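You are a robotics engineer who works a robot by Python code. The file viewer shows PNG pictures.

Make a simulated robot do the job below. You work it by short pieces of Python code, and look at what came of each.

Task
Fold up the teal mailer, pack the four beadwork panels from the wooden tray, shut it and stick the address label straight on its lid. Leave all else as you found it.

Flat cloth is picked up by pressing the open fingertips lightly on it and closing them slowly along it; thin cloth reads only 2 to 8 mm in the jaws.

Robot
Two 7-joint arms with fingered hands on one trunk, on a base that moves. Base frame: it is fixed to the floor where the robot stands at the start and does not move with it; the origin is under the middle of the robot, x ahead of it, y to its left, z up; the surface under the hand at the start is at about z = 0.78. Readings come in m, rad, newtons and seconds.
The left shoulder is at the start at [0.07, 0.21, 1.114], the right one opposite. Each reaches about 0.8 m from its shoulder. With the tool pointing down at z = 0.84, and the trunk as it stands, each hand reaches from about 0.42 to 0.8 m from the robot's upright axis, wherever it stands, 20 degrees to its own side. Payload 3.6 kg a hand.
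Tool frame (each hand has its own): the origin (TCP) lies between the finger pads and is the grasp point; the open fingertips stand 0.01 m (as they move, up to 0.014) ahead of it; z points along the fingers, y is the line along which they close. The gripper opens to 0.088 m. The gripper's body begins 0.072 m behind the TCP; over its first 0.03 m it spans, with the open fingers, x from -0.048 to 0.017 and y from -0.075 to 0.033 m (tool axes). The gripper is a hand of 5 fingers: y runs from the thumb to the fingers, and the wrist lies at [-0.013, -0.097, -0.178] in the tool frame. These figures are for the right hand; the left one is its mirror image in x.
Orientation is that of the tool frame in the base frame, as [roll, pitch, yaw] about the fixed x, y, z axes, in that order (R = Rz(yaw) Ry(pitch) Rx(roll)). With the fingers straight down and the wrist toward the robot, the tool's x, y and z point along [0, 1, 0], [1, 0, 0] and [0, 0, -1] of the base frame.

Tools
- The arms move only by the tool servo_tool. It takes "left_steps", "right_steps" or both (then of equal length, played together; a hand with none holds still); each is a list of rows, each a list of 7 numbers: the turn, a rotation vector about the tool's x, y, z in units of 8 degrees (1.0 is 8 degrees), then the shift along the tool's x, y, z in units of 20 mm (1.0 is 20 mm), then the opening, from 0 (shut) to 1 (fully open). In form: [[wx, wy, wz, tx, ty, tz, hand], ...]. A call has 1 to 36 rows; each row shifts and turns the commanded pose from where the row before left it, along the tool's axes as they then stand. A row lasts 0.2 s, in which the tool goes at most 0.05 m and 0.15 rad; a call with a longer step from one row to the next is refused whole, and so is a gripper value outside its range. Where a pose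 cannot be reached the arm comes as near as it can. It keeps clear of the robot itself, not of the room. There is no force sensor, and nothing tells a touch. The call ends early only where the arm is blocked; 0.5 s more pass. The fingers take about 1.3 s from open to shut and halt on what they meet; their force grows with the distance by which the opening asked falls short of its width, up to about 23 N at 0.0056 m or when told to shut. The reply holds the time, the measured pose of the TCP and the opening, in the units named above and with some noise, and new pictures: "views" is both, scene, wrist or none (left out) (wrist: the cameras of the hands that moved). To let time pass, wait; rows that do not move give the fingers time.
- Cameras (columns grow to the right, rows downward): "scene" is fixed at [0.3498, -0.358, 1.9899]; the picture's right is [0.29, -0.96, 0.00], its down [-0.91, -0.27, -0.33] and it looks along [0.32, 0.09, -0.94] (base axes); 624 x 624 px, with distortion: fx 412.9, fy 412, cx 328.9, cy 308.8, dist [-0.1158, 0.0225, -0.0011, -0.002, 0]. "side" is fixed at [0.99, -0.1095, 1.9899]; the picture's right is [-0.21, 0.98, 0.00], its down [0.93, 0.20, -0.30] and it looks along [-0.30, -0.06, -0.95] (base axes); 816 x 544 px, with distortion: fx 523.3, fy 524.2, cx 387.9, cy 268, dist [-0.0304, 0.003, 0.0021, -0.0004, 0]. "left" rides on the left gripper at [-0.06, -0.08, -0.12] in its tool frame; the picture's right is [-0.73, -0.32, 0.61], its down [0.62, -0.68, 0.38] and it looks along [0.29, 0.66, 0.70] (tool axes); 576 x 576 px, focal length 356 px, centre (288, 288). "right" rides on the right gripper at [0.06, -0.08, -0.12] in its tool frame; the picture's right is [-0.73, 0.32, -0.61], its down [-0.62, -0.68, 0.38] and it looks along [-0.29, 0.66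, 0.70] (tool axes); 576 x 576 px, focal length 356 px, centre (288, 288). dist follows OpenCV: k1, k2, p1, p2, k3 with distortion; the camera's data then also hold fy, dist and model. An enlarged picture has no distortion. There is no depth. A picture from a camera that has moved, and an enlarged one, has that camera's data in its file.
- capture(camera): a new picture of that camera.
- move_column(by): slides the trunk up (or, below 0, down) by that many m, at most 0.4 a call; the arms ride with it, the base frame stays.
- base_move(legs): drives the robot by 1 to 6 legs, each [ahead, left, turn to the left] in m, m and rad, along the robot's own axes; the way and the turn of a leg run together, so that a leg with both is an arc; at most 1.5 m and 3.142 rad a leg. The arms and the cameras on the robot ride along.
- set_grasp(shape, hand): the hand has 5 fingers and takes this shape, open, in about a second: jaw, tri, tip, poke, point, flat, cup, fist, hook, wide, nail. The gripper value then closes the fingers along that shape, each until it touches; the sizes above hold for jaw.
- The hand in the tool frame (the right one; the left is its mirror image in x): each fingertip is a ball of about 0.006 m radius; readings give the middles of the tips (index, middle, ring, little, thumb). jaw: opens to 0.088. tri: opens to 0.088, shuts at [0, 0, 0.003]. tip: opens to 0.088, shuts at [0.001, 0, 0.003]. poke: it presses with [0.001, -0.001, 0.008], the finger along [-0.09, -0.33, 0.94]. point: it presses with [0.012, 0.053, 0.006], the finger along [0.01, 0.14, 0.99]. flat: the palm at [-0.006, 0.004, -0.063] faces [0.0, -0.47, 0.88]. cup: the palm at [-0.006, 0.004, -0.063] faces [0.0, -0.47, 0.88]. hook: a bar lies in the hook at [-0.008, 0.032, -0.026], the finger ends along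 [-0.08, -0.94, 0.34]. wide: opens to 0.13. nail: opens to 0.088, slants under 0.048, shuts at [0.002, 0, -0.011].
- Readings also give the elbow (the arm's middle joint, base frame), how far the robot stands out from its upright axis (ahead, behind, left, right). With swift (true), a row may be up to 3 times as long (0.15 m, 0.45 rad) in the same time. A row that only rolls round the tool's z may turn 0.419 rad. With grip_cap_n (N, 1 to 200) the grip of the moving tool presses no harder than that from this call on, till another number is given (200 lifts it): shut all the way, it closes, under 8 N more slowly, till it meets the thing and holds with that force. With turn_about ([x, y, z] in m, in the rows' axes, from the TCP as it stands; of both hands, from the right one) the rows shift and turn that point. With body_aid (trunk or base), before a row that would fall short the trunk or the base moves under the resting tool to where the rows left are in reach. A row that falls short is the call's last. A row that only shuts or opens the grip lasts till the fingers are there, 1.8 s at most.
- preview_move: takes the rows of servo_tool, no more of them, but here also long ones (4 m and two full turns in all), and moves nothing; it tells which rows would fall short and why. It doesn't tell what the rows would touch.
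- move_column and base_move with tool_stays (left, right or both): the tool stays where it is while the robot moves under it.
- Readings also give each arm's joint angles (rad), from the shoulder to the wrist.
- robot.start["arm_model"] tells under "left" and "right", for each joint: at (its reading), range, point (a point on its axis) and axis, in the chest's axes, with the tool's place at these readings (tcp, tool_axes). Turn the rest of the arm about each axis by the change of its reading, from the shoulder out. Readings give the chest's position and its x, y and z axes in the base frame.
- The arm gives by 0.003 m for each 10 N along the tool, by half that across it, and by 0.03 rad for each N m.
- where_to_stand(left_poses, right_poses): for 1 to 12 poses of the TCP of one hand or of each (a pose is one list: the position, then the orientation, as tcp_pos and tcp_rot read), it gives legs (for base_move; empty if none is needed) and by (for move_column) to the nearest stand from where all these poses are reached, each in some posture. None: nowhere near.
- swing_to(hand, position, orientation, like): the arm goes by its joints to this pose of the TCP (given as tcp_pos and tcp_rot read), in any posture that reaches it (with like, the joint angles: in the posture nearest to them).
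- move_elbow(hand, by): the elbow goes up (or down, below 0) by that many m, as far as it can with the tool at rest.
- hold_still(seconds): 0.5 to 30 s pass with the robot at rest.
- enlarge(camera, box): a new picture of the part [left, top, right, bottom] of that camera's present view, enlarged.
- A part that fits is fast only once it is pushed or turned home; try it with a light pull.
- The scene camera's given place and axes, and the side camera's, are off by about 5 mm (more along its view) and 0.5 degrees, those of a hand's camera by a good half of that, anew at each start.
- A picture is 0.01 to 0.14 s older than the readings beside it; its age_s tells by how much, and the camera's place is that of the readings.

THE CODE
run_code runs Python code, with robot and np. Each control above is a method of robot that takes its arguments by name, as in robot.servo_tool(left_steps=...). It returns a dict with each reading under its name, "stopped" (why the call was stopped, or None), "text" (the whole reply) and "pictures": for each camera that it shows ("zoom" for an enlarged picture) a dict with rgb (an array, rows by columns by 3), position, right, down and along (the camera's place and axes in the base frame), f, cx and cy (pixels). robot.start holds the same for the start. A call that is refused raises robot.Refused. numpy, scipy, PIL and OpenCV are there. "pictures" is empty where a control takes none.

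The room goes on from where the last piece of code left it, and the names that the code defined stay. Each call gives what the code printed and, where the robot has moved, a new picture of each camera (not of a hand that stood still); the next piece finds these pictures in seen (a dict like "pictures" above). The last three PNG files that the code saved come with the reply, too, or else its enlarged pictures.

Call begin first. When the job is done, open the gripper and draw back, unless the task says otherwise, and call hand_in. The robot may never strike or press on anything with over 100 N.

Request:
begin()

```text
The code runs in /workdir/runs/start0.
time: 0.0
left_tcp_pos: [0.4393, 0.1758, 1.024]
left_tcp_rot: [-3.138, 0.001, 1.571]
left_gripper_width: 0.0878
left_shape: jaw
left_fingertips: [[-0.0048, 0.0493, 0.0024], [0.0092, 0.0504, 0.003], [0.023, 0.0499, -0.0004], [0.0351, 0.0476, -0.0163], [0.0003, -0.05, 0.0007]]
left_joint angles: [2.037, 1.04, -1.731, 2.346, 1.281, -1.412, 1.337]
left_elbow: [0.2331, 0.4579, 1.1903]
right_tcp_pos: [0.4947, -0.2102, 1.0111]
right_tcp_rot: [-3.141, -0.002, 1.571]
right_gripper_width: 0.0875
right_shape: jaw
right_fingertips: [[0.005, 0.0489, 0.0016], [-0.0083, 0.0499, 0.0025], [-0.0227, 0.0502, -0.0005], [-0.0358, 0.0475, -0.0151], [0.0009, -0.0503, 0.0012]]
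right_joint angles: [1.724, 1.073, -1.485, 2.159, 1.18, -1.412, 1.107]
right_elbow: [0.239, -0.4667, 1.1457]
trunk travel left (down, up): [-0.65, 0.29]
robot x, y, heading: [0.0028, -0.0032, 0.001]
stands out: [0.559, 0.267, 0.525, 0.531]
chest position: [0.0026, 0.0003, 1.1142]
chest axes: [[1.0, 0.0, -0.0024], [0.0, 1.0, 0.0001], [0.0024, -0.0001, 1.0]]
at 0 s; pictures: scene, right, left, side
```

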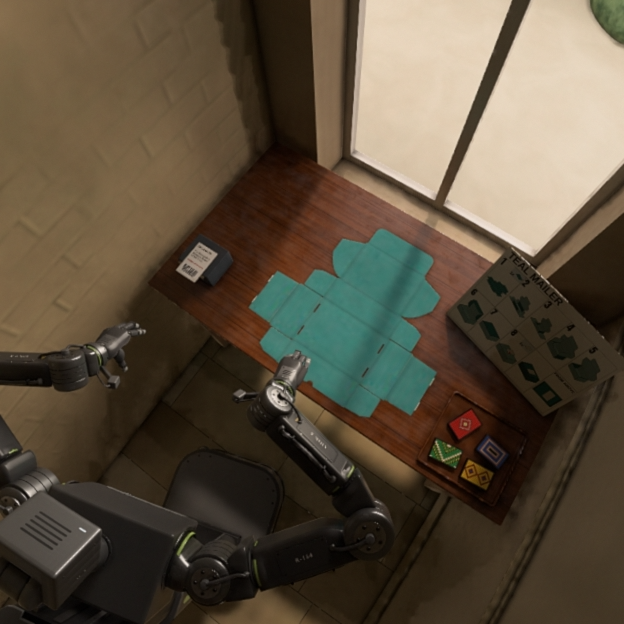

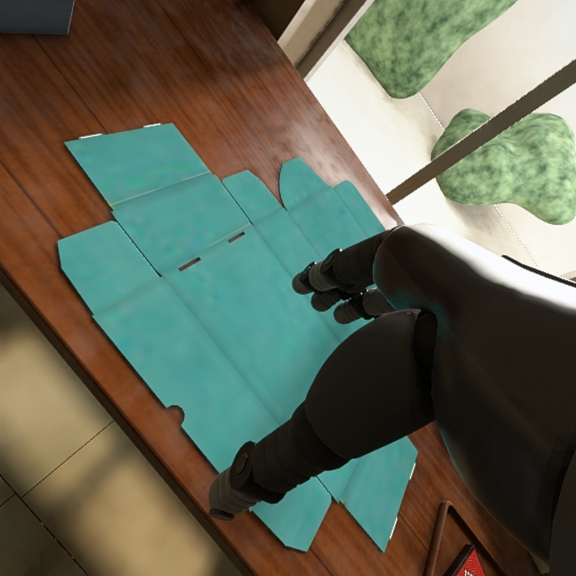

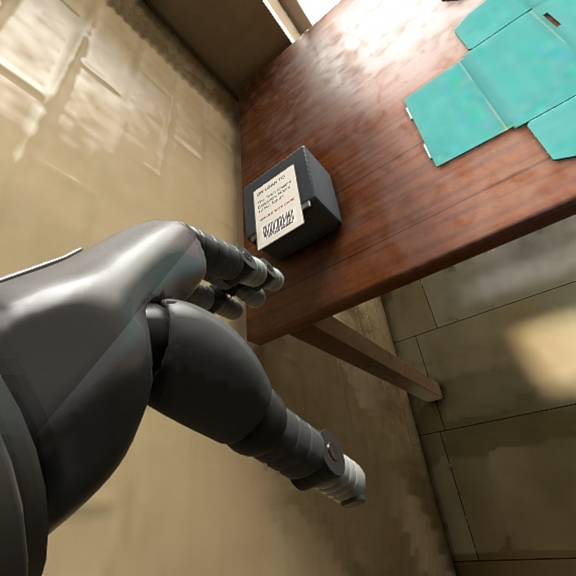

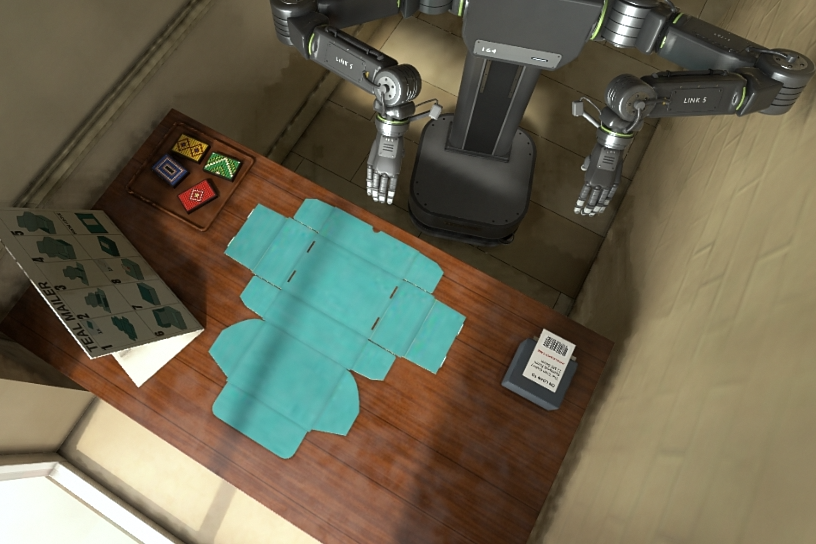

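```python
from PIL import Image
import cv2, json
print(robot.start.keys())
def save(p,name):
    Image.fromarray(np.asarray(p['rgb']).astype(np.uint8)).save(name)
z=robot.enlarge(camera='scene',box=[440,240,624,424]); save(z['pictures']['zoom'],'a.png')
print({k:v for k,v in z['pictures']['zoom'].items() if k!='rgb'}, z['pictures']['zoom']['rgb'].shape)
z=robot.enlarge(camera='side',box=[0,190,210,400]); save(z['pictures']['zoom'],'b.png')
z=robot.enlarge(camera='side',box=[195,180,485,470]); save(z['pictures']['zoom'],'c.png')
print(robot.start['arm_model'])
for k,p in robot.start['pictures'].items(): print(k,{a:b for a,b in p.items() if a!='rgb'})
```

```text
dict_keys(['stopped', 'text', 'time', 'left_tcp_pos', 'left_tcp_rot', 'left_gripper_width', 'left_shape', 'left_fingertips', 'left_joint angles', 'left_elbow', 'right_tcp_pos', 'right_tcp_rot', 'right_gripper_width', 'right_shape', 'right_fingertips', 'right_joint angles', 'right_elbow', 'trunk travel left (down, up)', 'robot x, y, heading', 'stands out', 'chest position', 'chest axes', 'pictures', 'arm_model'])
{'position': array([ 0.3498, -0.358 ,  1.9899]), 'right': array([ 0.2853, -0.9584,  0.    ]), 'down': array([-0.905 , -0.2694, -0.3293]), 'along': array([ 0.3156,  0.0939, -0.9442]), 'f': 1247.4, 'cx': -339.3, 'cy': 234.2, 'age_s': 0.079} (624, 624, 3)
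{'left': {'at': [2.03645, 1.03987, -1.73172, 2.34537, 1.2802, -1.41232, 1.33692], 'range': [[-1.15192, 2.96706], [-0.40143, 2.56563], [-2.56563, 2.56563], [0.03491, 2.51327], [-2.86234, 2.86234], [-1.41372, 1.41372], [-3.00197, 3.00197]], 'point': [[0.0673, 0.1425, 0.0003], [0.0673, 0.2104, 0.0003], [0.1089, 0.2897, 0.0213], [0.2301, 0.4604, 0.0774], [0.2824, 0.3787, 0.0882], [0.3376, 0.1885, 0.0907], [0.3708, 0.1885, 0.0469]], 'axis': [[0.0, -1.0, 0.0001], [-0.4512, 0.0001, 0.8924], [-0.4519, -0.8623, -0.2284], [0.322, 0.0811, -0.9433], [-0.2785, 0.9604, -0.0125], [-0.7747, -0.2323, -0.5881], [-0.6046, -0.0007, 0.7966]], 'slides': [False, False, False, False, False, False, False], 'tcp': [0.4351, 0.176, -0.0868], 'tool_axes': [[-0.0009, 1.0, 0.0002], [1.0, 0.0009, 0.0034], [0.0034, 0.0002, -1.0]]}, 'right': {'at': [1.72473, 1.07268, -1.48597, 2.15827, 1.18019, -1.41197, 1.10724], 'range': [[-1.15192, 2.96706], [-0.40143, 2.56563], [-2.56563, 2.56563], [0.03491, 2.51327], [-2.86234, 2.86234], [-1.41372, 1.41372], [-3.00197, 3.00197]], 'point': [[0.0673, -0.1423, 0.0003], [0.0673, -0.2102, 0.0003], [0.1107, -0.291, 0.0072], [0.2369, -0.4658, 0.0296], [0.3037, -0.3971, 0.0482], [0.3922, -0.2222, 0.0762], [0.4255, -0.2222, 0.0324]], 'axis': [[0.0, -1.0, 0.0001], [0.1558, -0.0001, -0.9878], [0.472, -0.8785, 0.0745], [-0.2287, -0.0404, 0.9727], [0.4471, 0.8832, 0.1418], [0.7125, -0.4475, 0.5404], [0.6046, 0.0008, -0.7965]], 'slides': [False, False, False, False, False, False, False], 'tcp': [0.4898, -0.2095, -0.1012], 'tool_axes': [[-0.0002, 1.0, 0.0009], [1.0, 0.0002, 0.0035], [0.0035, 0.0009, -1.0]]}}
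scene {'position': array([ 0.3498, -0.358 ,  1.9899]), 'right': array([ 0.2853, -0.9584,  0.    ]), 'down': array([-0.905 , -0.2694, -0.3293]), 'along': array([ 0.3156,  0.0939, -0.9442]), 'f': 412.9, 'cx': 328.9, 'cy': 308.8, 'fy': 412.0, 'dist': array([-0.1158,  0.0225, -0.0011, -0.002 ,  0.    ]), 'model': 'radial', 'age_s': 0.079}
right {'position': array([ 0.416 , -0.1499,  1.1316]), 'right': array([ 0.3245, -0.7266,  0.6056]), 'down': array([-0.6825, -0.6231, -0.382 ]), 'along': array([ 0.6549, -0.2893, -0.6981]), 'f': 355.6, 'cx': 288.0, 'cy': 288.0, 'age_s': 0.024}
left {'position': array([0.3609, 0.116 , 1.1447]), 'right': array([-0.3261, -0.7254, -0.6061]), 'down': array([-0.6814,  0.6248, -0.3813]), 'along': array([ 0.6552,  0.2887, -0.6981]), 'f': 355.6, 'cx': 288.0, 'cy': 288.0, 'age_s': 0.032}
side {'position': array([ 0.99  , -0.1095,  1.9899]), 'right': array([-0.2121,  0.9772,  0.    ]), 'down': array([ 0.9309,  0.2021, -0.3044]), 'along': array([-0.2975, -0.0646, -0.9525]), 'f': 523.3, 'cx': 387.9, 'cy': 268.0, 'fy': 524.2, 'dist': array([-0.0304,  0.003 ,  0.0021, -0.0004,  0.    ]), 'model': 'radial', 'age_s': 0.048}
at 0 s; pictures: a.png, b.png, c.png
```

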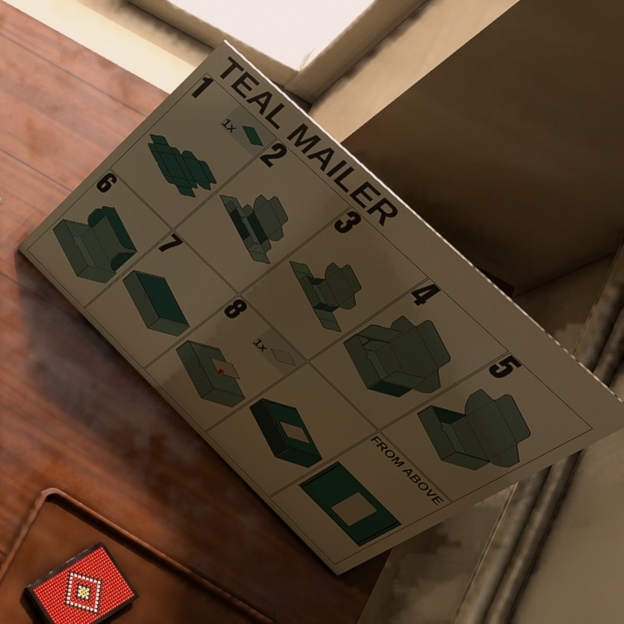

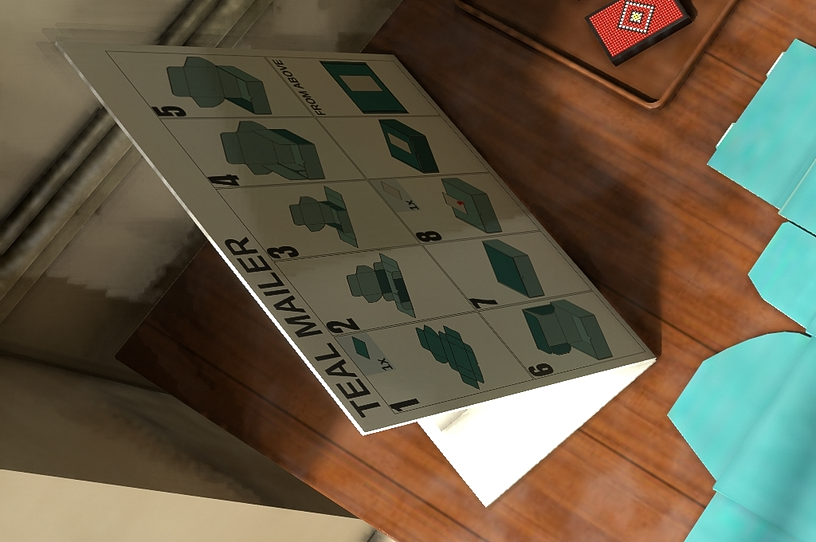

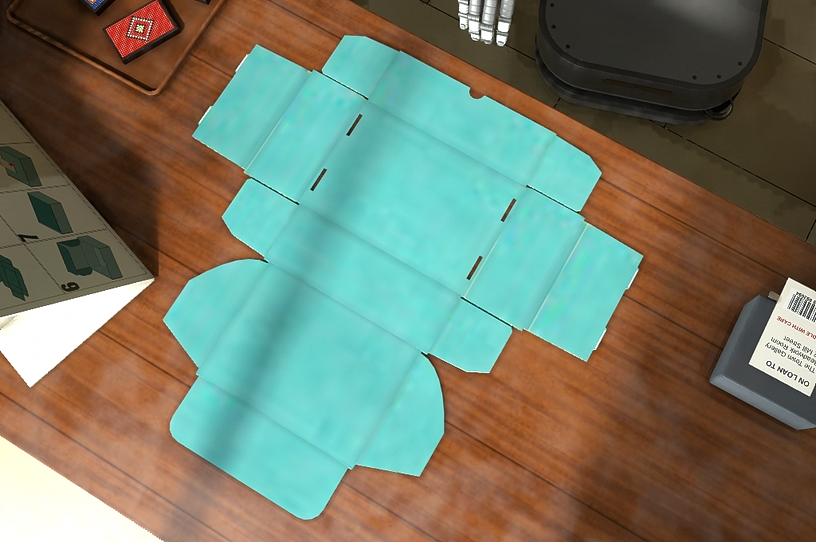

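```python
def ray(p,u,v):
    if 'dist' in p and p.get('dist') is not None:
        K=np.array([[p['f'],0,p['cx']],[0,p.get('fy',p['f']),p['cy']],[0,0,1.]])
        x,y=cv2.undistortPoints(np.array([[[u,v]]],float),K,np.array(p['dist'],float))[0,0]
    else:
        x,y=(u-p['cx'])/p['f'],(v-p['cy'])/p.get('fy',p['f'])
    d=np.array(p['right'])*x+np.array(p['down'])*y+np.array(p['along'])
    return np.array(p['position']),d/np.linalg.norm(d)
def hit(p,u,v,z):
    o,d=ray(p,u,v); return o+d*(z-o[2])/d[2]
def proj(p,P):
    P=np.asarray(P,float); q=P-np.array(p['position'])
    zc=q@np.array(p['along']); x=q@np.array(p['right'])/zc; y=q@np.array(p['down'])/zc
    if p.get('dist') is not None:
        k1,k2,p1,p2,k3=p['dist']; r2=x*x+y*y; s=1+k1*r2+k2*r2**2+k3*r2**3
        x,y=x*s+2*p1*x*y+p2*(r2+2*x*x), y*s+p1*(r2+2*y*y)+2*p2*x*y
    return np.stack([p['f']*x+p['cx'],p.get('fy',p['f'])*y+p['cy']],-1)
def tri(*obs):
    A=np.zeros((3,3));b=np.zeros(3);rs=[]
    for p,u,v in obs:
        o,d=ray(p,u,v);M=np.eye(3)-np.outer(d,d);A+=M;b+=M@o;rs.append((o,M))
    X=np.linalg.solve(A,b)
    return X,[float(np.linalg.norm(M@(X-o))) for o,M in rs]
# card
full=robot.enlarge(camera='scene',box=[440,240,624,424])['pictures']['zoom']
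# card corners in that zoom: TL, TR, BR, BL
src=np.float32([[225,40],[640,413],[338,574],[17,250]])
W,H=1800,1100
Hm=cv2.getPerspectiveTransform(src,np.float32([[0,0],[W,0],[W,H],[0,H]]))
gx,gy=np.meshgrid(np.arange(W),np.arange(H))
pts=np.stack([gx,gy,np.ones_like(gx)],-1).reshape(-1,3)@np.linalg.inv(Hm).T
pts=pts[:,:2]/pts[:,2:]
xn=(pts[:,0]-full['cx'])/full['f']; yn=(pts[:,1]-full['cy'])/full['f']
out=np.zeros((H*W,3),np.float32); best=np.full(H*W,-1e9)
for bx in ([440,270,544,374],[475,240,579,344],[520,290,624,394],[490,320,594,424],[520,320,624,424]):
    p=robot.enlarge(camera='scene',box=bx)['pictures']['zoom']
    u=(xn*p['f']+p['cx']).astype(np.float32); v=(yn*p['f']+p['cy']).astype(np.float32)
    im=cv2.remap(np.asarray(p['rgb']).astype(np.float32),u.reshape(H,W),v.reshape(H,W),cv2.INTER_CUBIC).reshape(-1,3)
    h,w=p['rgb'].shape[:2]
    sc=np.minimum(np.minimum(u,w-u),np.minimum(v,h-v))
    m=sc>best; out[m]=im[m]; best[m]=sc[m]
out=out.reshape(H,W,3)
o=np.clip((np.clip(out,0,255)/130)**0.7*255,0,255).astype(np.uint8)
Image.fromarray(o).save('card.png')
```

```text
at 0 s; pictures: card.png
```

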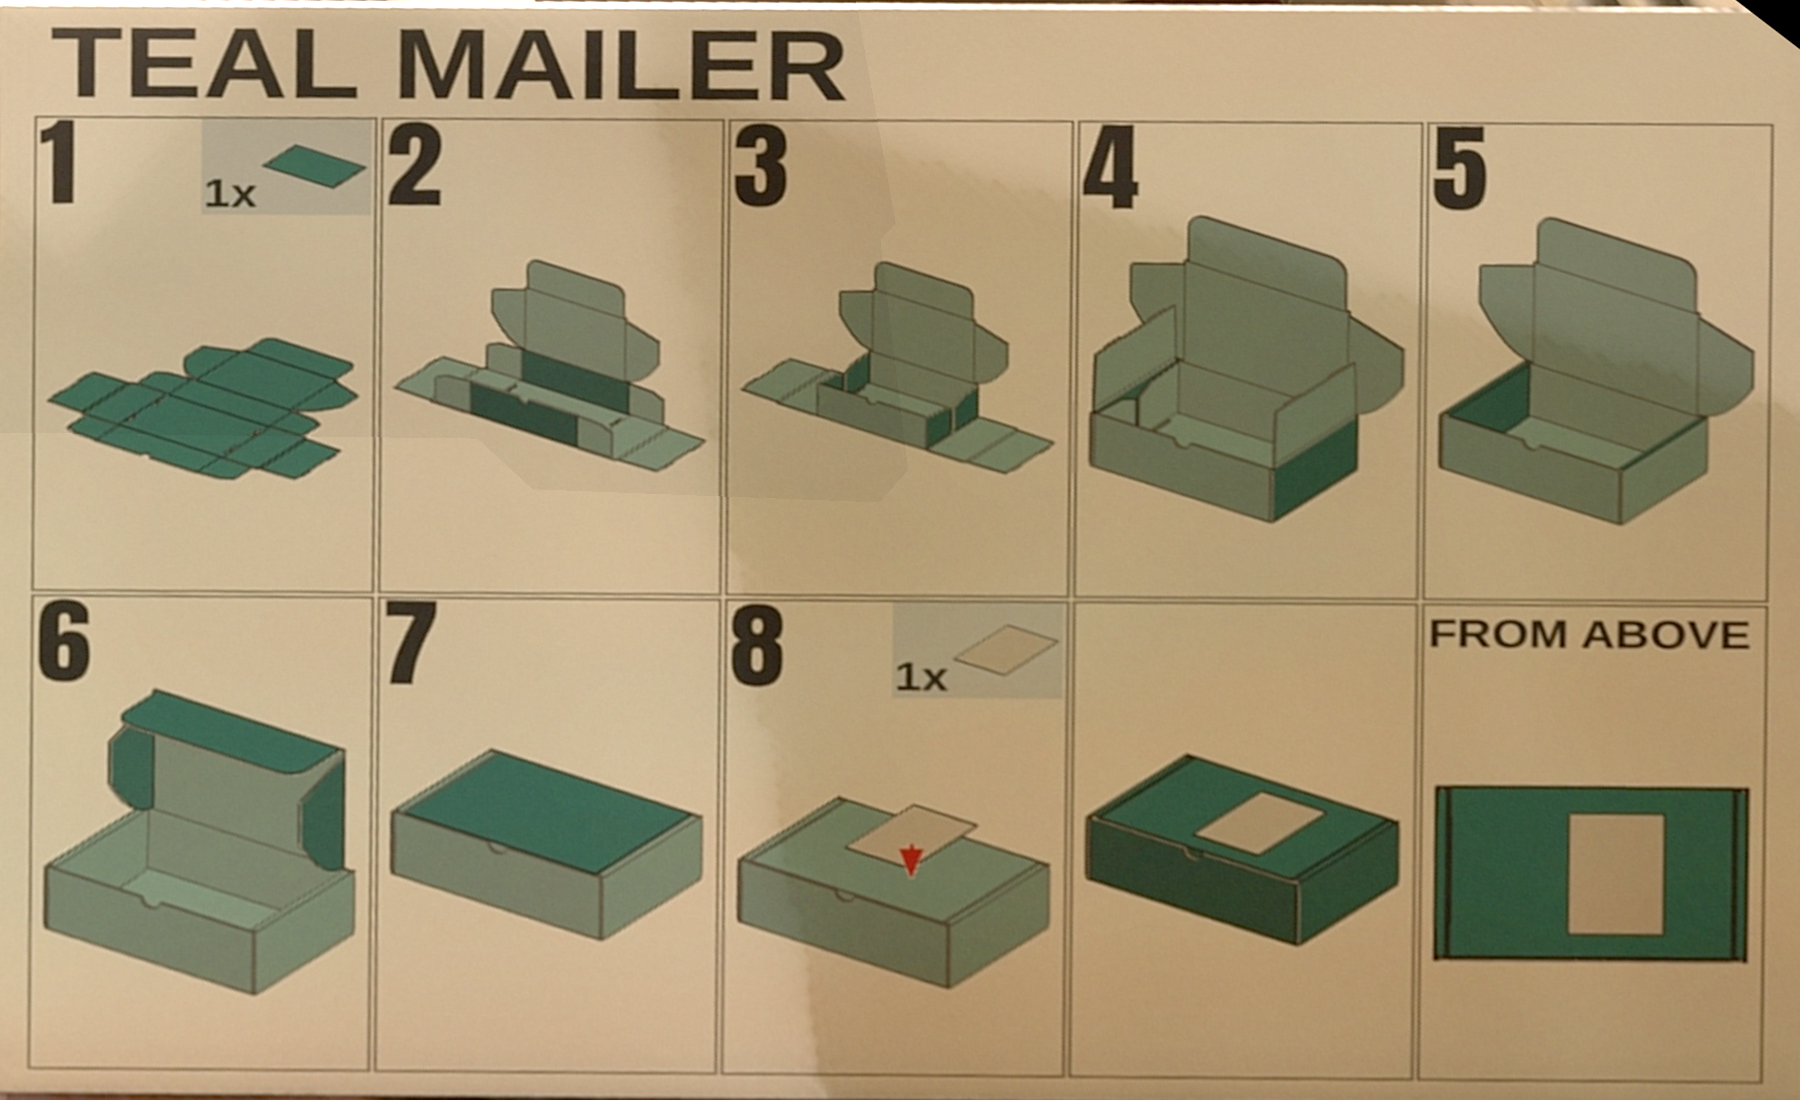

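```python
def ortho(p,org,ax,ay,xr,yr,z,res=0.001):
    # image: up = +ax, left = +ay
    xs=np.arange(xr[1],xr[0],-res); ys=np.arange(yr[1],yr[0],-res)
    X,Y=np.meshgrid(xs,ys,indexing='ij')
    P=np.array([org[0],org[1],z])+X[...,None]*np.array([ax[0],ax[1],0])+Y[...,None]*np.array([ay[0],ay[1],0])
    uv=proj(p,P).astype(np.float32)
    return cv2.remap(np.asarray(p['rgb']).astype(np.uint8),uv[...,0],uv[...,1],cv2.INTER_CUBIC)
def grid(im,xr,yr,res=0.001,step=0.05):
    im=im.copy()
    for x in np.arange(np.ceil(xr[0]/step)*step,xr[1],step):
        r=int(round((xr[1]-x)/res)); cv2.line(im,(0,r),(8,r),(255,255,0),1); cv2.putText(im,'%.2f'%x,(10,r+4),0,0.4,(255,255,0),1)
        for y in np.arange(np.ceil(yr[0]/step)*step,yr[1],step):
            c=int(round((yr[1]-y)/res)); cv2.drawMarker(im,(c,r),(255,255,0),cv2.MARKER_CROSS,5,1)
    for y in np.arange(np.ceil(yr[0]/step)*step,yr[1],step):
        c=int(round((yr[1]-y)/res)); cv2.putText(im,'%.2f'%y,(c-15,12),0,0.4,(255,255,0),1)
    return im
zs=robot.enlarge(camera='side',box=[195,180,485,470])['pictures']['zoom']
zc=robot.enlarge(camera='scene',box=[240,215,450,425])['pictures']['zoom']
save(zc,'a.png')
xr=(0.3,1.3);yr=(-1.0,0.4)
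for n in ('scene','side'):
    Image.fromarray(grid(ortho(robot.start['pictures'][n],(0,0),(1,0),(0,1),xr,yr,0.78),xr,yr,step=0.1)).save(n+'_o.png')
```

```text
at 0 s; pictures: a.png, scene_o.png, side_o.png
```

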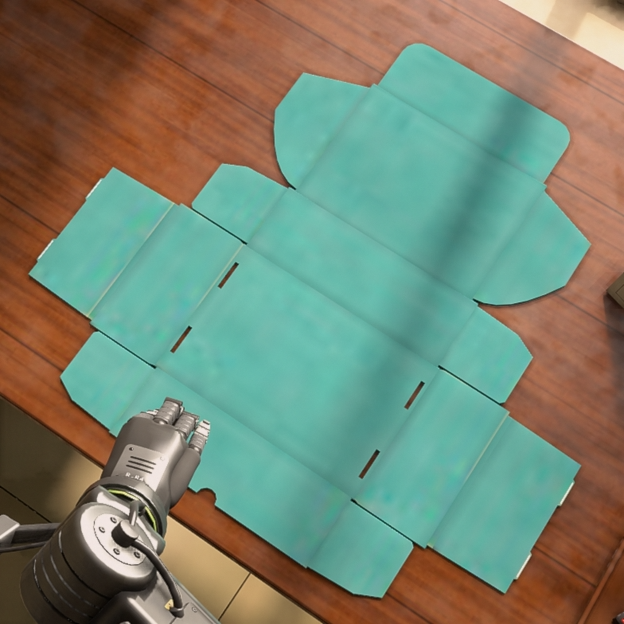

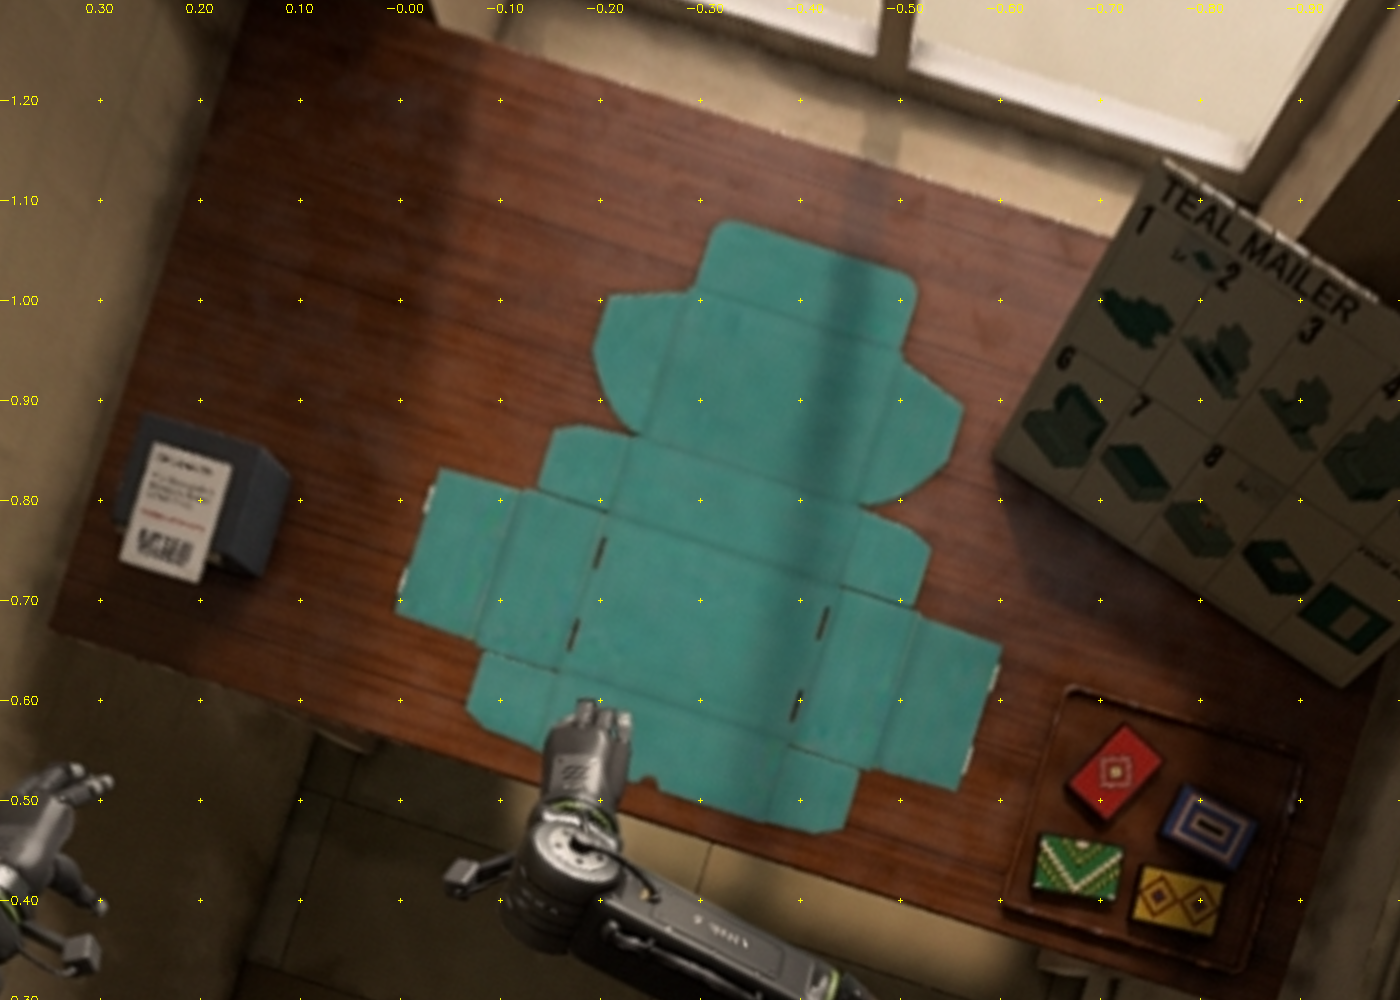

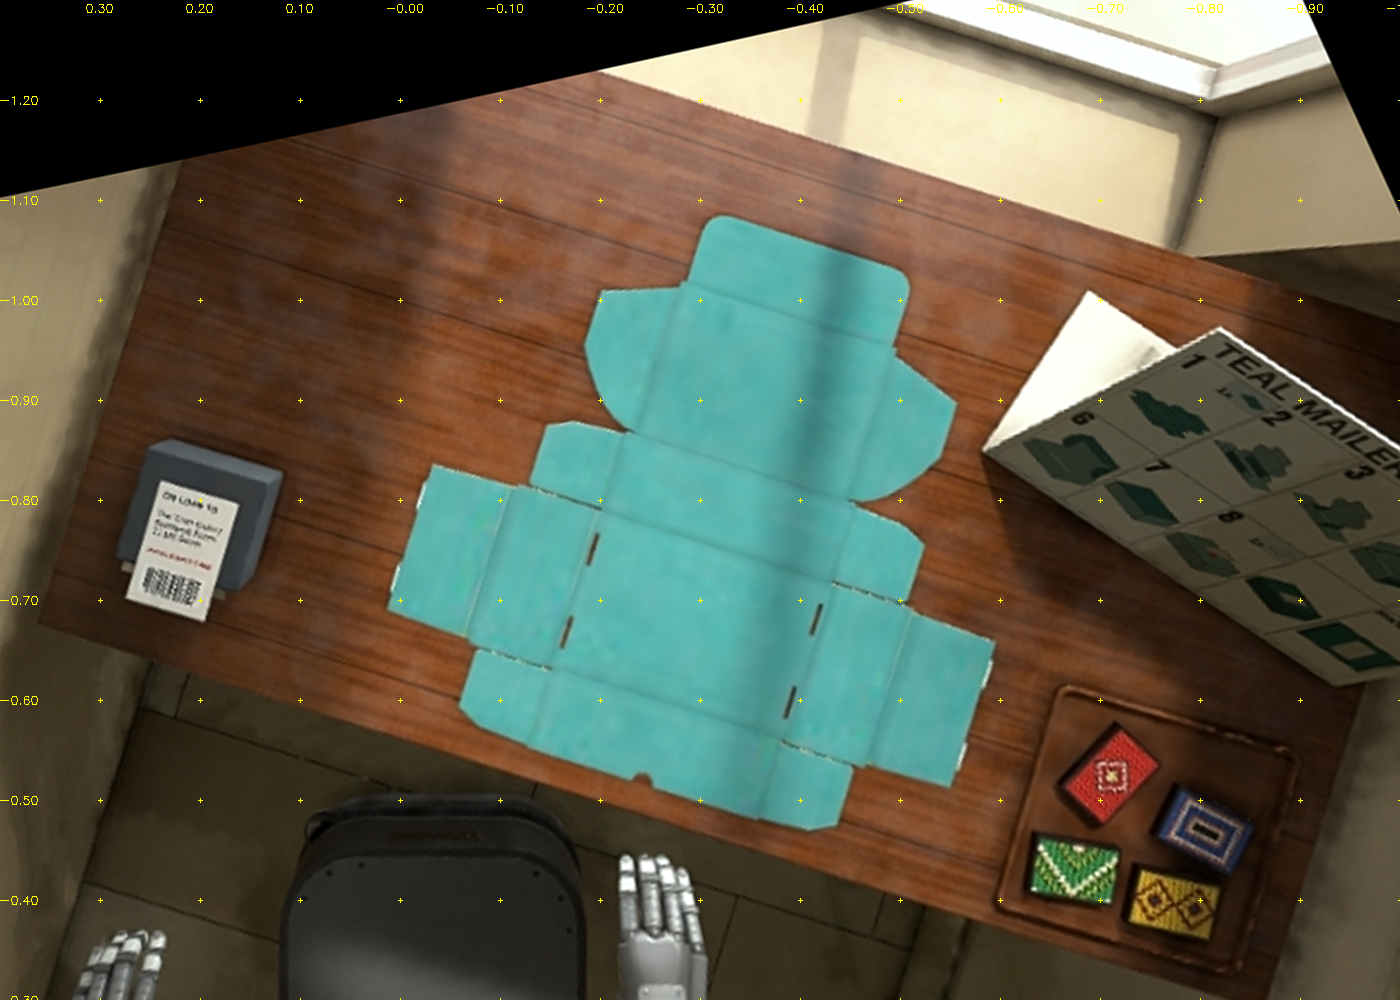

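```python
import time
def zoom(cam,box):
    return robot.enlarge(camera=cam,box=[int(b) for b in box])['pictures']['zoom']
def montage(ims,name,cols=2):
    ims=[np.asarray(i['rgb'] if isinstance(i,dict) else i).astype(np.uint8) for i in ims]
    h=max(i.shape[0] for i in ims); w=max(i.shape[1] for i in ims)
    rows=(len(ims)+cols-1)//cols
    M=np.zeros((rows*h,cols*w,3),np.uint8)
    for k,i in enumerate(ims):
        r,c=divmod(k,cols); M[r*h:r*h+i.shape[0],c*w:c*w+i.shape[1]]=i
    Image.fromarray(M).save(name)
zl1=zoom('left',[230,135,360,265]); zl2=zoom('left',[390,30,576,216]); zr1=zoom('right',[40,100,240,300]); zr2=zoom('right',[250,400,426,576])
montage([zl1,zl2,zr1,zr2],'a.png')
zs1=zoom('side',[470,320,606,411]); zs2=zoom('side',[110,115,290,235]); zc1=zoom('scene',[150,210,254,314]); zc2=zoom('scene',[415,390,535,510])
montage([zs1,zs2,zc1,zc2],'b.png')
```

```text
at 0 s; pictures: a.png, b.png
```

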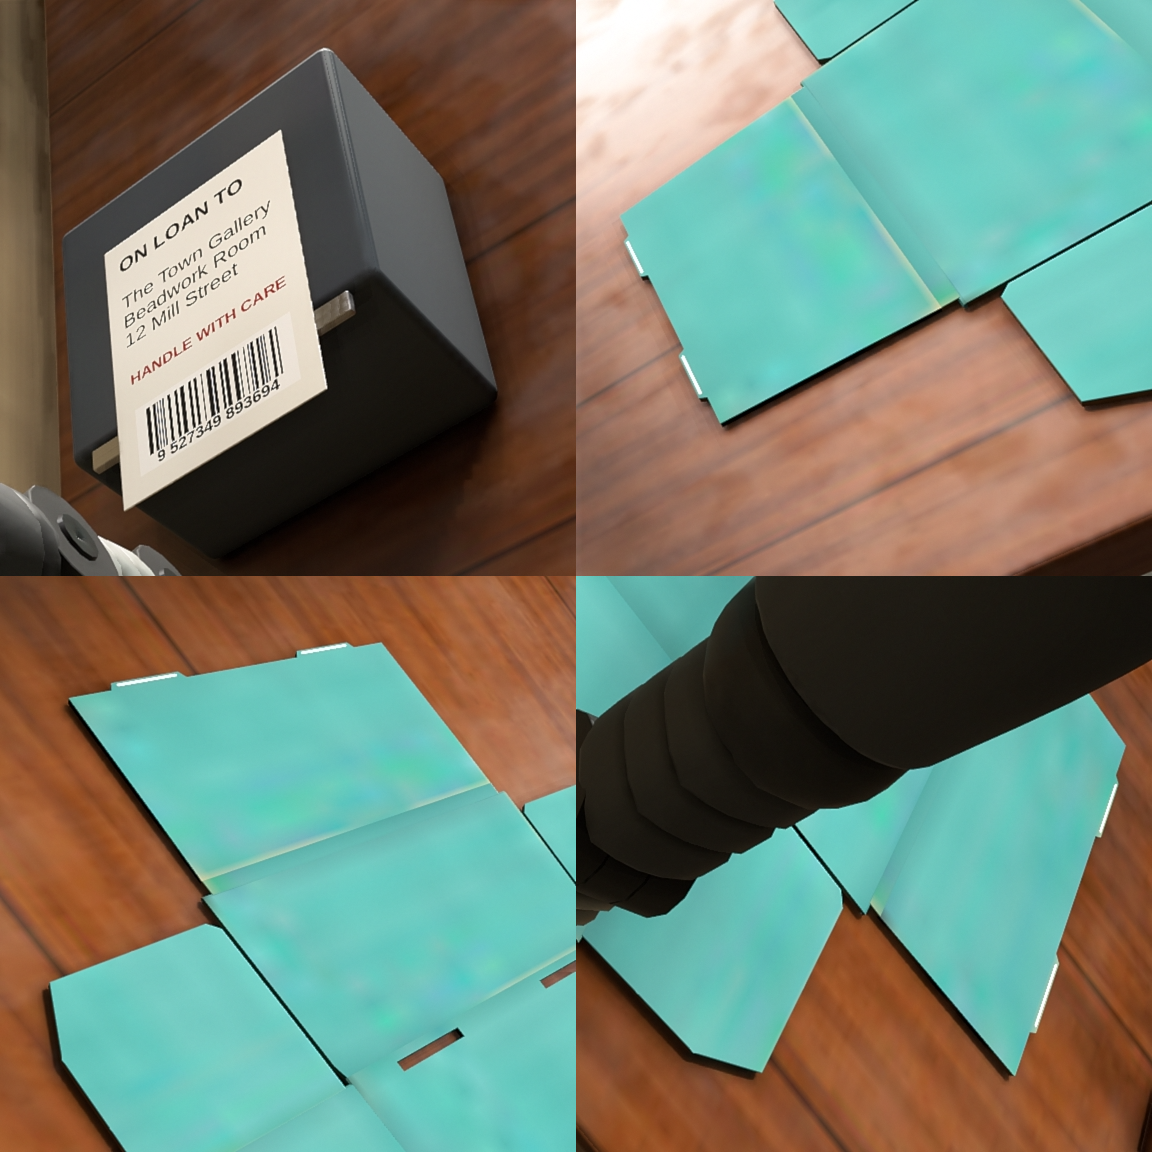

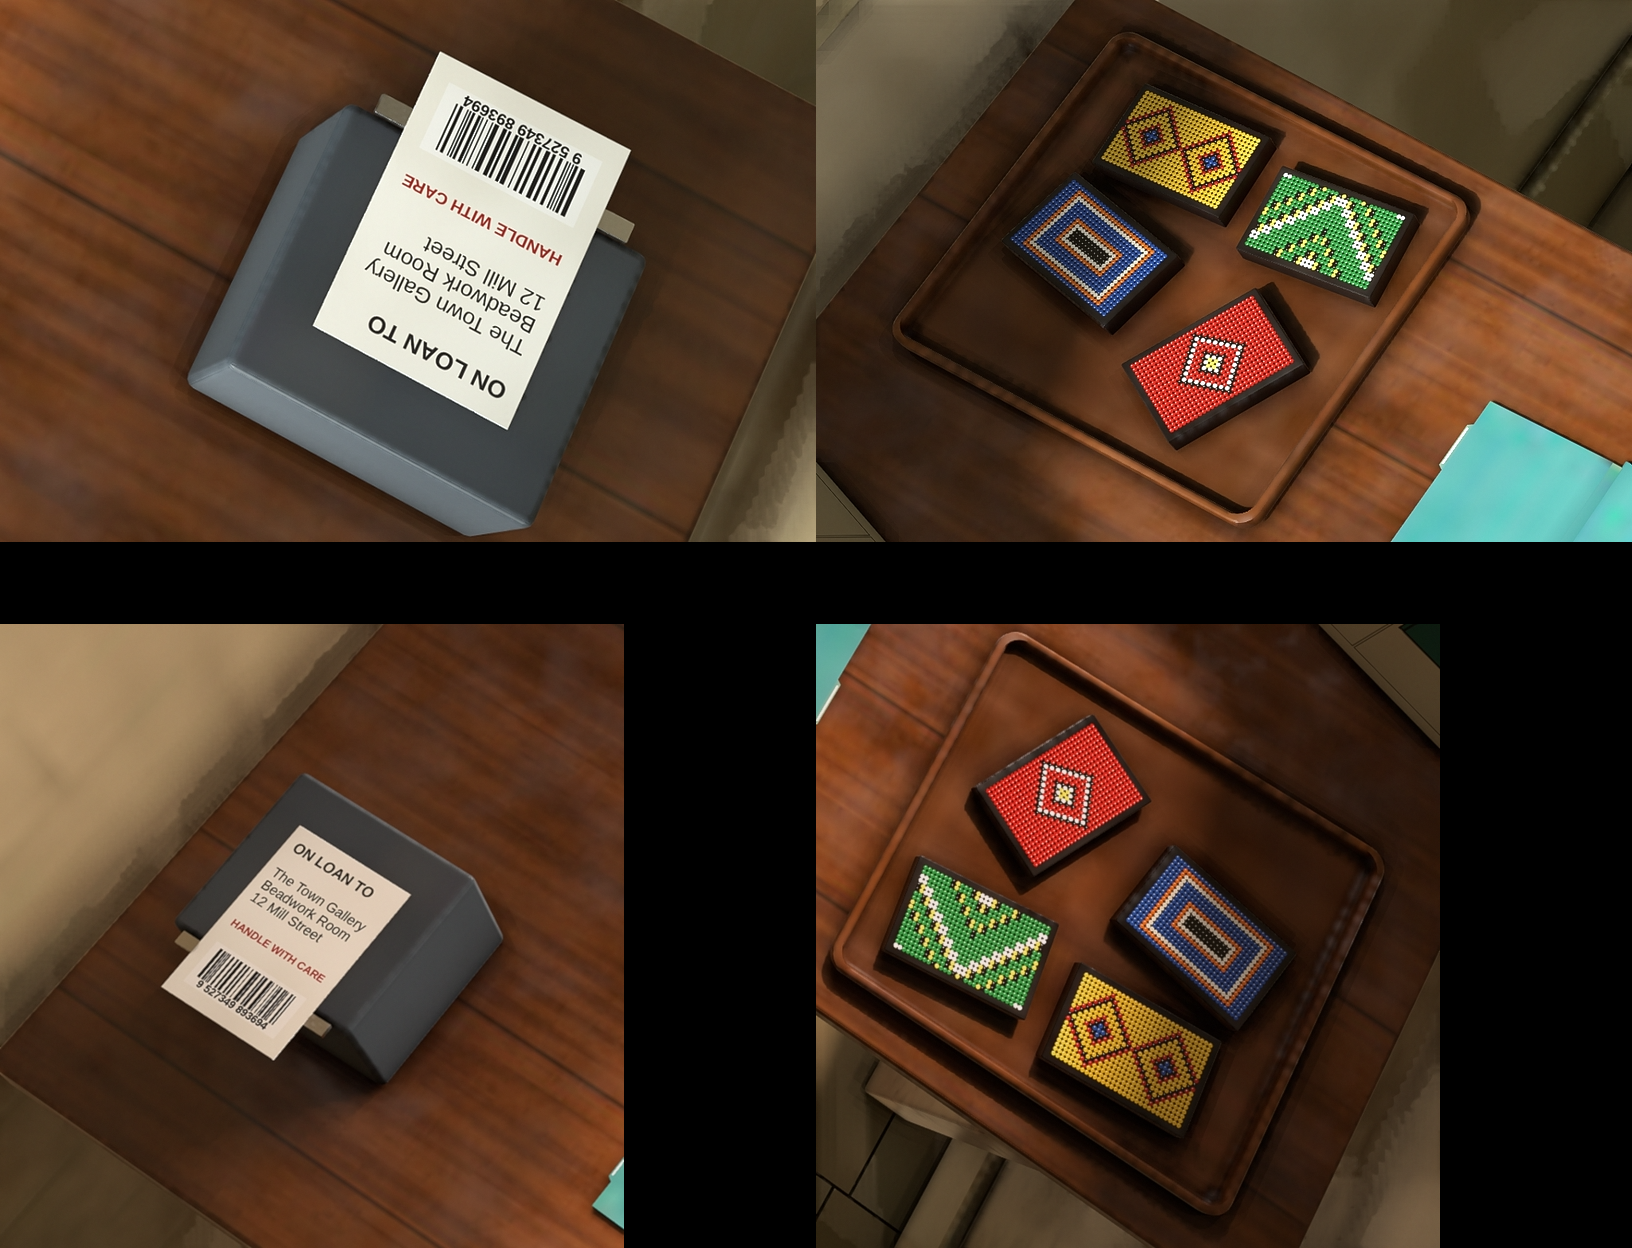

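```python
from scipy.spatial.transform import Rotation as Rot, Slerp
np.set_printoptions(precision=4,suppress=True,linewidth=160)
ST={}
def upd(r):
    for k,v in r.items():
        if k not in('pictures',): ST[k]=v
    return r
def meas(h):
    return np.array(ST[h+'_tcp_pos'],float),Rot.from_euler('xyz',ST[h+'_tcp_rot']).as_matrix()
upd(robot.start)
r=upd(robot.move_column(by=0.10)); print(r['text'])
r=upd(robot.base_move(legs=[[0.10,-0.12,0],[0,0,-0.297]])); print(r['text'])
```

```text
time: 1.8
left_tcp_pos: [0.4398, 0.175, 1.1235]
left_tcp_rot: [-3.138, 0.001, 1.572]
left_gripper_width: 0.0878
left_shape: jaw
left_fingertips: [[-0.0048, 0.0493, 0.0024], [0.0092, 0.0504, 0.003], [0.023, 0.0499, -0.0004], [0.0351, 0.0476, -0.0163], [0.0003, -0.05, 0.0007]]
left_joint angles: [2.042, 1.038, -1.731, 2.344, 1.288, -1.414, 1.335]
left_elbow: [0.2313, 0.4577, 1.2875]
right_tcp_pos: [0.4954, -0.2098, 1.1082]
right_tcp_rot: [-3.139, -0.002, 1.571]
right_gripper_width: 0.0875
right_shape: jaw
right_fingertips: [[0.005, 0.0489, 0.0016], [-0.0083, 0.0499, 0.0025], [-0.0227, 0.0502, -0.0005], [-0.0358, 0.0475, -0.0151], [0.0009, -0.0503, 0.0012]]
right_joint angles: [1.737, 1.072, -1.494, 2.155, 1.189, -1.41, 1.107]
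right_elbow: [0.2407, -0.467, 1.2437]
trunk travel left (down, up): [-0.75, 0.19]
robot x, y, heading: [0.0028, -0.0032, 0.001]
stands out: [0.559, 0.267, 0.524, 0.53]
chest position: [0.0024, -0.0013, 1.2111]
chest axes: [[1.0, 0.0, -0.0026], [0.0, 1.0, 0.0002], [0.0026, -0.0002, 1.0]]
time: 4.4
left_tcp_pos: [0.5733, -0.0819, 1.124]
left_tcp_rot: [-3.138, -0.002, 1.272]
left_gripper_width: 0.0878
left_shape: jaw
left_fingertips: [[-0.0048, 0.0493, 0.0024], [0.0092, 0.0504, 0.003], [0.023, 0.0499, -0.0004], [0.0351, 0.0476, -0.0163], [0.0003, -0.05, 0.0007]]
left_joint angles: [2.042, 1.038, -1.73, 2.342, 1.29, -1.415, 1.333]
left_elbow: [0.4621, 0.2515, 1.2898]
right_tcp_pos: [0.512, -0.4662, 1.11]
right_tcp_rot: [-3.138, -0.002, 1.273]
right_gripper_width: 0.0875
right_shape: jaw
right_fingertips: [[0.005, 0.0489, 0.0016], [-0.0083, 0.0499, 0.0025], [-0.0227, 0.0502, -0.0005], [-0.0358, 0.0475, -0.0151], [0.0009, -0.0503, 0.0012]]
right_joint angles: [1.738, 1.072, -1.494, 2.155, 1.189, -1.412, 1.107]
right_elbow: [0.1918, -0.638, 1.2441]
trunk travel left (down, up): [-0.748, 0.192]
robot x, y, heading: [0.101, -0.1197, -0.297]
stands out: [0.56, 0.267, 0.525, 0.53]
chest position: [0.1038, -0.1208, 1.2123]
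chest axes: [[0.9555, -0.295, -0.0028], [0.295, 0.9555, -0.0003], [0.0028, -0.0005, 1.0]]
at 4 s; pictures: scene, right, left, side
```

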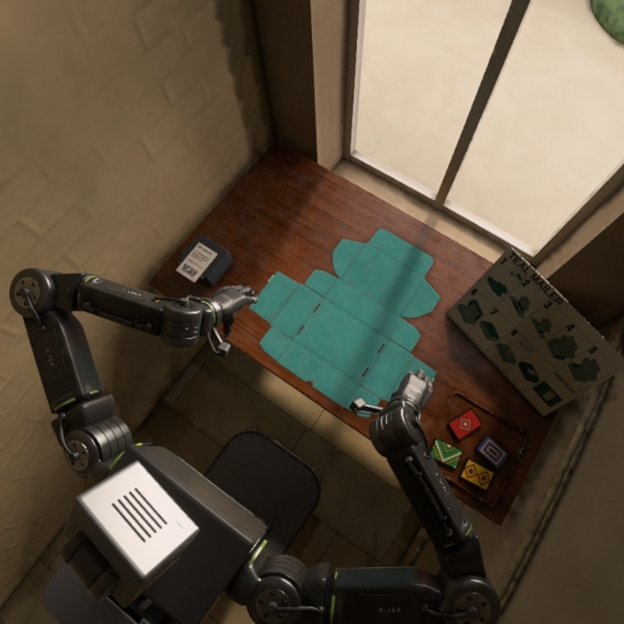

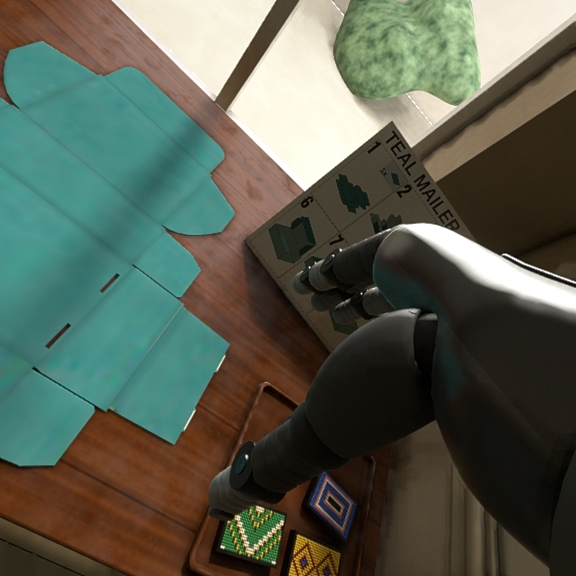

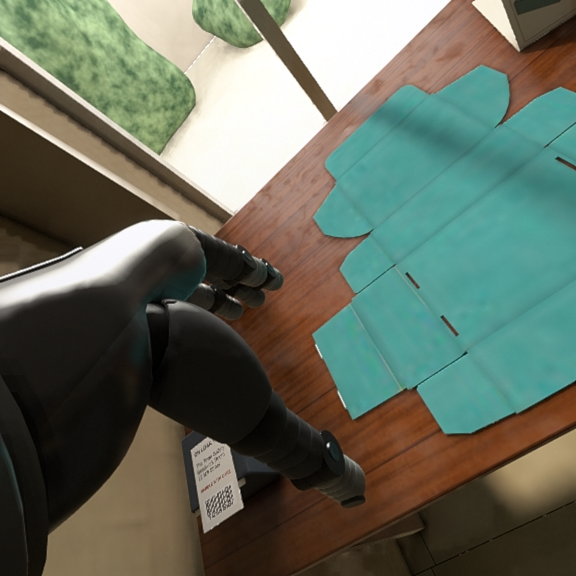

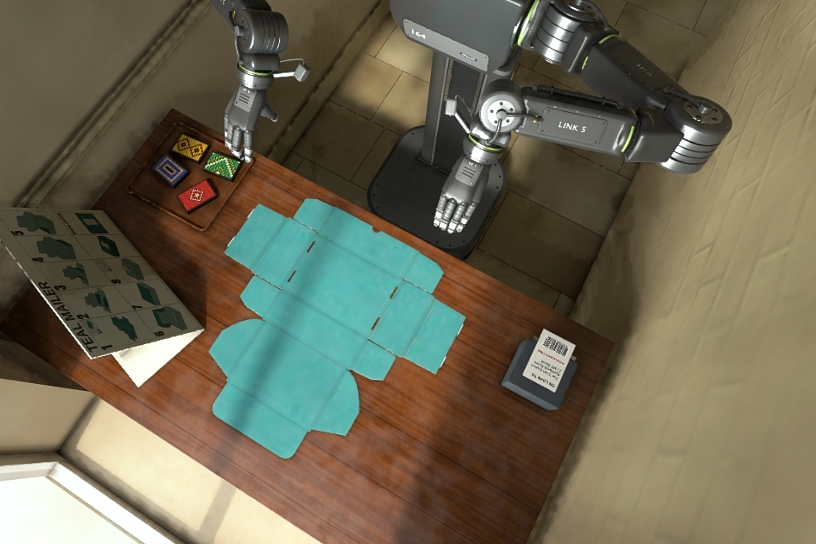

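```python
TH=-0.297; O=np.array([0.675,-0.297,0.78]); RT=Rot.from_euler('z',TH).as_matrix()
def T2B(p): return O+np.asarray(p,float)@RT.T
def B2T(p): return (np.asarray(p,float)-O)@RT
R0=np.array([[0,1,0],[1,0,0],[0,0,-1.]])  # fingers down, columns x,y,z
def rx(a): return Rot.from_euler('x',a,degrees=True).as_matrix()
def ry(a): return Rot.from_euler('y',a,degrees=True).as_matrix()
def rz(a): return Rot.from_euler('z',a,degrees=True).as_matrix()
def ori(yaw=0,pitch=0,roll=0):
    # pitch>0: fingers swing toward the tool's +y (ahead); roll>0: fingers swing toward the left; then yaw
    return rz(yaw)@rx(roll)@ry(-pitch)@R0
def mT(h):
    p,R=meas(h); return B2T(p),RT.T@R
CMD={}; GR={'left':1.0,'right':1.0}
def sync(h=None):
    for k in ([h] if h else ['left','right']): CMD[k]=mT(k)
sync()
def rows_for(start,poses,grips):
    p,R=start; rows=[]
    for (p2,R2),g in zip(poses,grips):
        w=Rot.from_matrix(R.T@R2).as_rotvec(); t=R.T@(p2-p)
        rows.append([*(np.degrees(w)/8),*(t/0.02),float(np.clip(g,0,1))]); p,R=p2,R2
    return [[float(x) for x in r] for r in rows]
def expand(wl,wr,v,w):
    # waypoints: (p,R,g) any may be None
    cur={h:(CMD[h][0].copy(),CMD[h][1].copy(),GR[h]) for h in CMD}
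    W={'left':wl,'right':wr}; out={h:[] for h in W if W[h] is not None}
    N=max(len(W[h]) for h in out)
    for i in range(N):
        tg={};n=1
        for h in out:
            wp=W[h][i] if i<len(W[h]) and W[h][i] is not None else (None,None,None)
            wp=tuple(wp)+(None,)*(3-len(wp))
            p=cur[h][0] if wp[0] is None else np.array(wp[0],float); R=cur[h][1] if wp[1] is None else wp[1]; g=cur[h][2] if wp[2] is None else wp[2]
            tg[h]=(p,R,g)
            n=max(n,int(np.ceil(np.linalg.norm(p-cur[h][0])/v-1e-6)),int(np.ceil(Rot.from_matrix(cur[h][1].T@R).magnitude()/w-1e-6)))
        for h in out:
            p0,Ra,g0=cur[h];p,R,g=tg[h];rv=Rot.from_matrix(Ra.T@R).as_rotvec()
            for k in range(1,n+1):
                s=k/n; out[h].append((p0+(p-p0)*s,Ra@Rot.from_rotvec(rv*s).as_matrix(),g0+(g-g0)*s))
            cur[h]=tg[h]
    return out
def report(hs=('left','right')):
    for h in hs:
        p,R=mT(h); e=p-CMD[h][0]; a=np.degrees(Rot.from_matrix(R@CMD[h][1].T).as_rotvec())
        print(h,'p',p,'err mm',np.round(e*1000,1),'deg',np.round(a,1),'w',ST[h+'_gripper_width'],'q',np.round(ST[h+'_joint angles'],2))
class Stop(Exception): pass
def go(left=None,right=None,v=0.025,w=0.10,quiet=False,**kw):
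    if isinstance(left,tuple): left=[left]
    if isinstance(right,tuple): right=[right]
    out=expand(left,right,v,w); n=len(next(iter(out.values())))
    for i in range(0,n,36):
        a={h+'_steps':rows_for(CMD[h],[(x[0],x[1]) for x in out[h][i:i+36]],[x[2] for x in out[h][i:i+36]]) for h in out}
        r=upd(robot.servo_tool(**a,**kw))
        for h in out:
            x=out[h][min(i+36,n)-1]; CMD[h]=(x[0],x[1]); GR[h]=x[2]
        if r['stopped'] or 'short' in r['text'].split('time:')[0]:
            print('STOPPED:',r['stopped'],r['text'].split('time:')[0]); report(out.keys())
            for h in out: sync(h)
            raise Stop()
    if not quiet: report(out.keys())
    return r
def prev(left=None,right=None,v=0.045,w=0.14):
    if isinstance(left,tuple): left=[left]
    if isinstance(right,tuple): right=[right]
    out=expand(left,right,v,w)
    if len(next(iter(out.values())))>36: out=expand(left,right,9,9)
    a={h+'_steps':rows_for(CMD[h],[(x[0],x[1]) for x in out[h]],[x[2] for x in out[h]]) for h in out}
    r=robot.preview_move(**a); print(r['text']); return r
def cap(c): 
    r=upd(robot.capture(camera=c)); return r['pictures'][c]
report()
CAL=[]
def grabcal(hs=('left','right')):
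    for h in hs:
        p=cap(h); CAL.append((h,p))
for h in ('left','right'): CAL.append((h,robot.start['pictures'][h]))
grabcal()
prev(left=([-0.08,0.2,0.2],ori(0,-15)),right=([-0.08,-0.2,0.2],ori(0,-15)))
r=go(left=([-0.08,0.2,0.2],ori(0,0)),right=([-0.08,-0.2,0.2],ori(0,0)))
print(r['text']); grabcal()
```

```text
left p [-0.1602  0.1759  0.344 ] err mm [0. 0. 0.] deg [0. 0. 0.] w 0.0878 q [ 2.04  1.04 -1.73  2.34  1.29 -1.42  1.33]
right p [-0.1063 -0.2095  0.33  ] err mm [0. 0. 0.] deg [0. 0. 0.] w 0.0875 q [ 1.74  1.07 -1.49  2.15  1.19 -1.41  1.11]
every row is in reach
left fingertips at the last pose, as now bent (base frame): [[0.699, -0.101, 0.967], [0.704, -0.088, 0.966], [0.709, -0.075, 0.969], [0.715, -0.063, 0.985], [0.609, -0.068, 0.993]]
right fingertips at the last pose, as now bent (base frame): [[0.585, -0.474, 0.966], [0.582, -0.488, 0.965], [0.578, -0.501, 0.968], [0.577, -0.514, 0.984], [0.493, -0.451, 0.992]]
left p [-0.0787  0.2001  0.1994] err mm [ 1.3  0.1 -0.6] deg [ 0.1  0.1 -0.1] w 0.0878 q [ 1.79  0.96 -2.01  2.08  0.9  -1.06  1.36]
right p [-0.0799 -0.2002  0.2001] err mm [ 0.1 -0.2  0.1] deg [ 0.1  0.1 -0. ] w 0.0879 q [ 1.6   1.   -1.78  2.07  0.87 -1.14  1.27]
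time: 7.1
left_tcp_pos: [0.6583, -0.0826, 0.9794]
left_tcp_rot: [-3.14, -0.002, 1.272]
left_gripper_width: 0.0878
left_shape: jaw
left_fingertips: [[-0.0048, 0.0493, 0.0024], [0.0092, 0.0504, 0.003], [0.023, 0.0499, -0.0004], [0.0351, 0.0476, -0.0163], [0.0003, -0.05, 0.0007]]
left_joint angles: [1.794, 0.958, -2.012, 2.075, 0.899, -1.056, 1.36]
left_elbow: [0.4868, 0.2274, 1.2425]
right_tcp_pos: [0.54, -0.4651, 0.9801]
right_tcp_rot: [-3.14, -0.002, 1.273]
right_gripper_width: 0.0879
right_shape: jaw
right_fingertips: [[0.005, 0.0489, 0.0016], [-0.0083, 0.0499, 0.0025], [-0.0227, 0.0502, -0.0005], [-0.0358, 0.0475, -0.0151], [0.0009, -0.0503, 0.0012]]
right_joint angles: [1.599, 0.998, -1.777, 2.073, 0.873, -1.145, 1.269]
right_elbow: [0.2154, -0.6308, 1.2103]
left joints allow a turn about the tool's z of: [2.269, -1.745]
right joints allow a turn about the tool's z of: [1.745, -2.269]
trunk travel left (down, up): [-0.748, 0.192]
robot x, y, heading: [0.101, -0.1197, -0.296]
stands out: [0.585, 0.267, 0.518, 0.52]
chest position: [0.1031, -0.1203, 1.2113]
chest axes: [[0.9556, -0.2946, -0.0027], [0.2946, 0.9556, 0.0], [0.0026, -0.0008, 1.0]]
at 7 s; pictures: scene, right, left, side
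```

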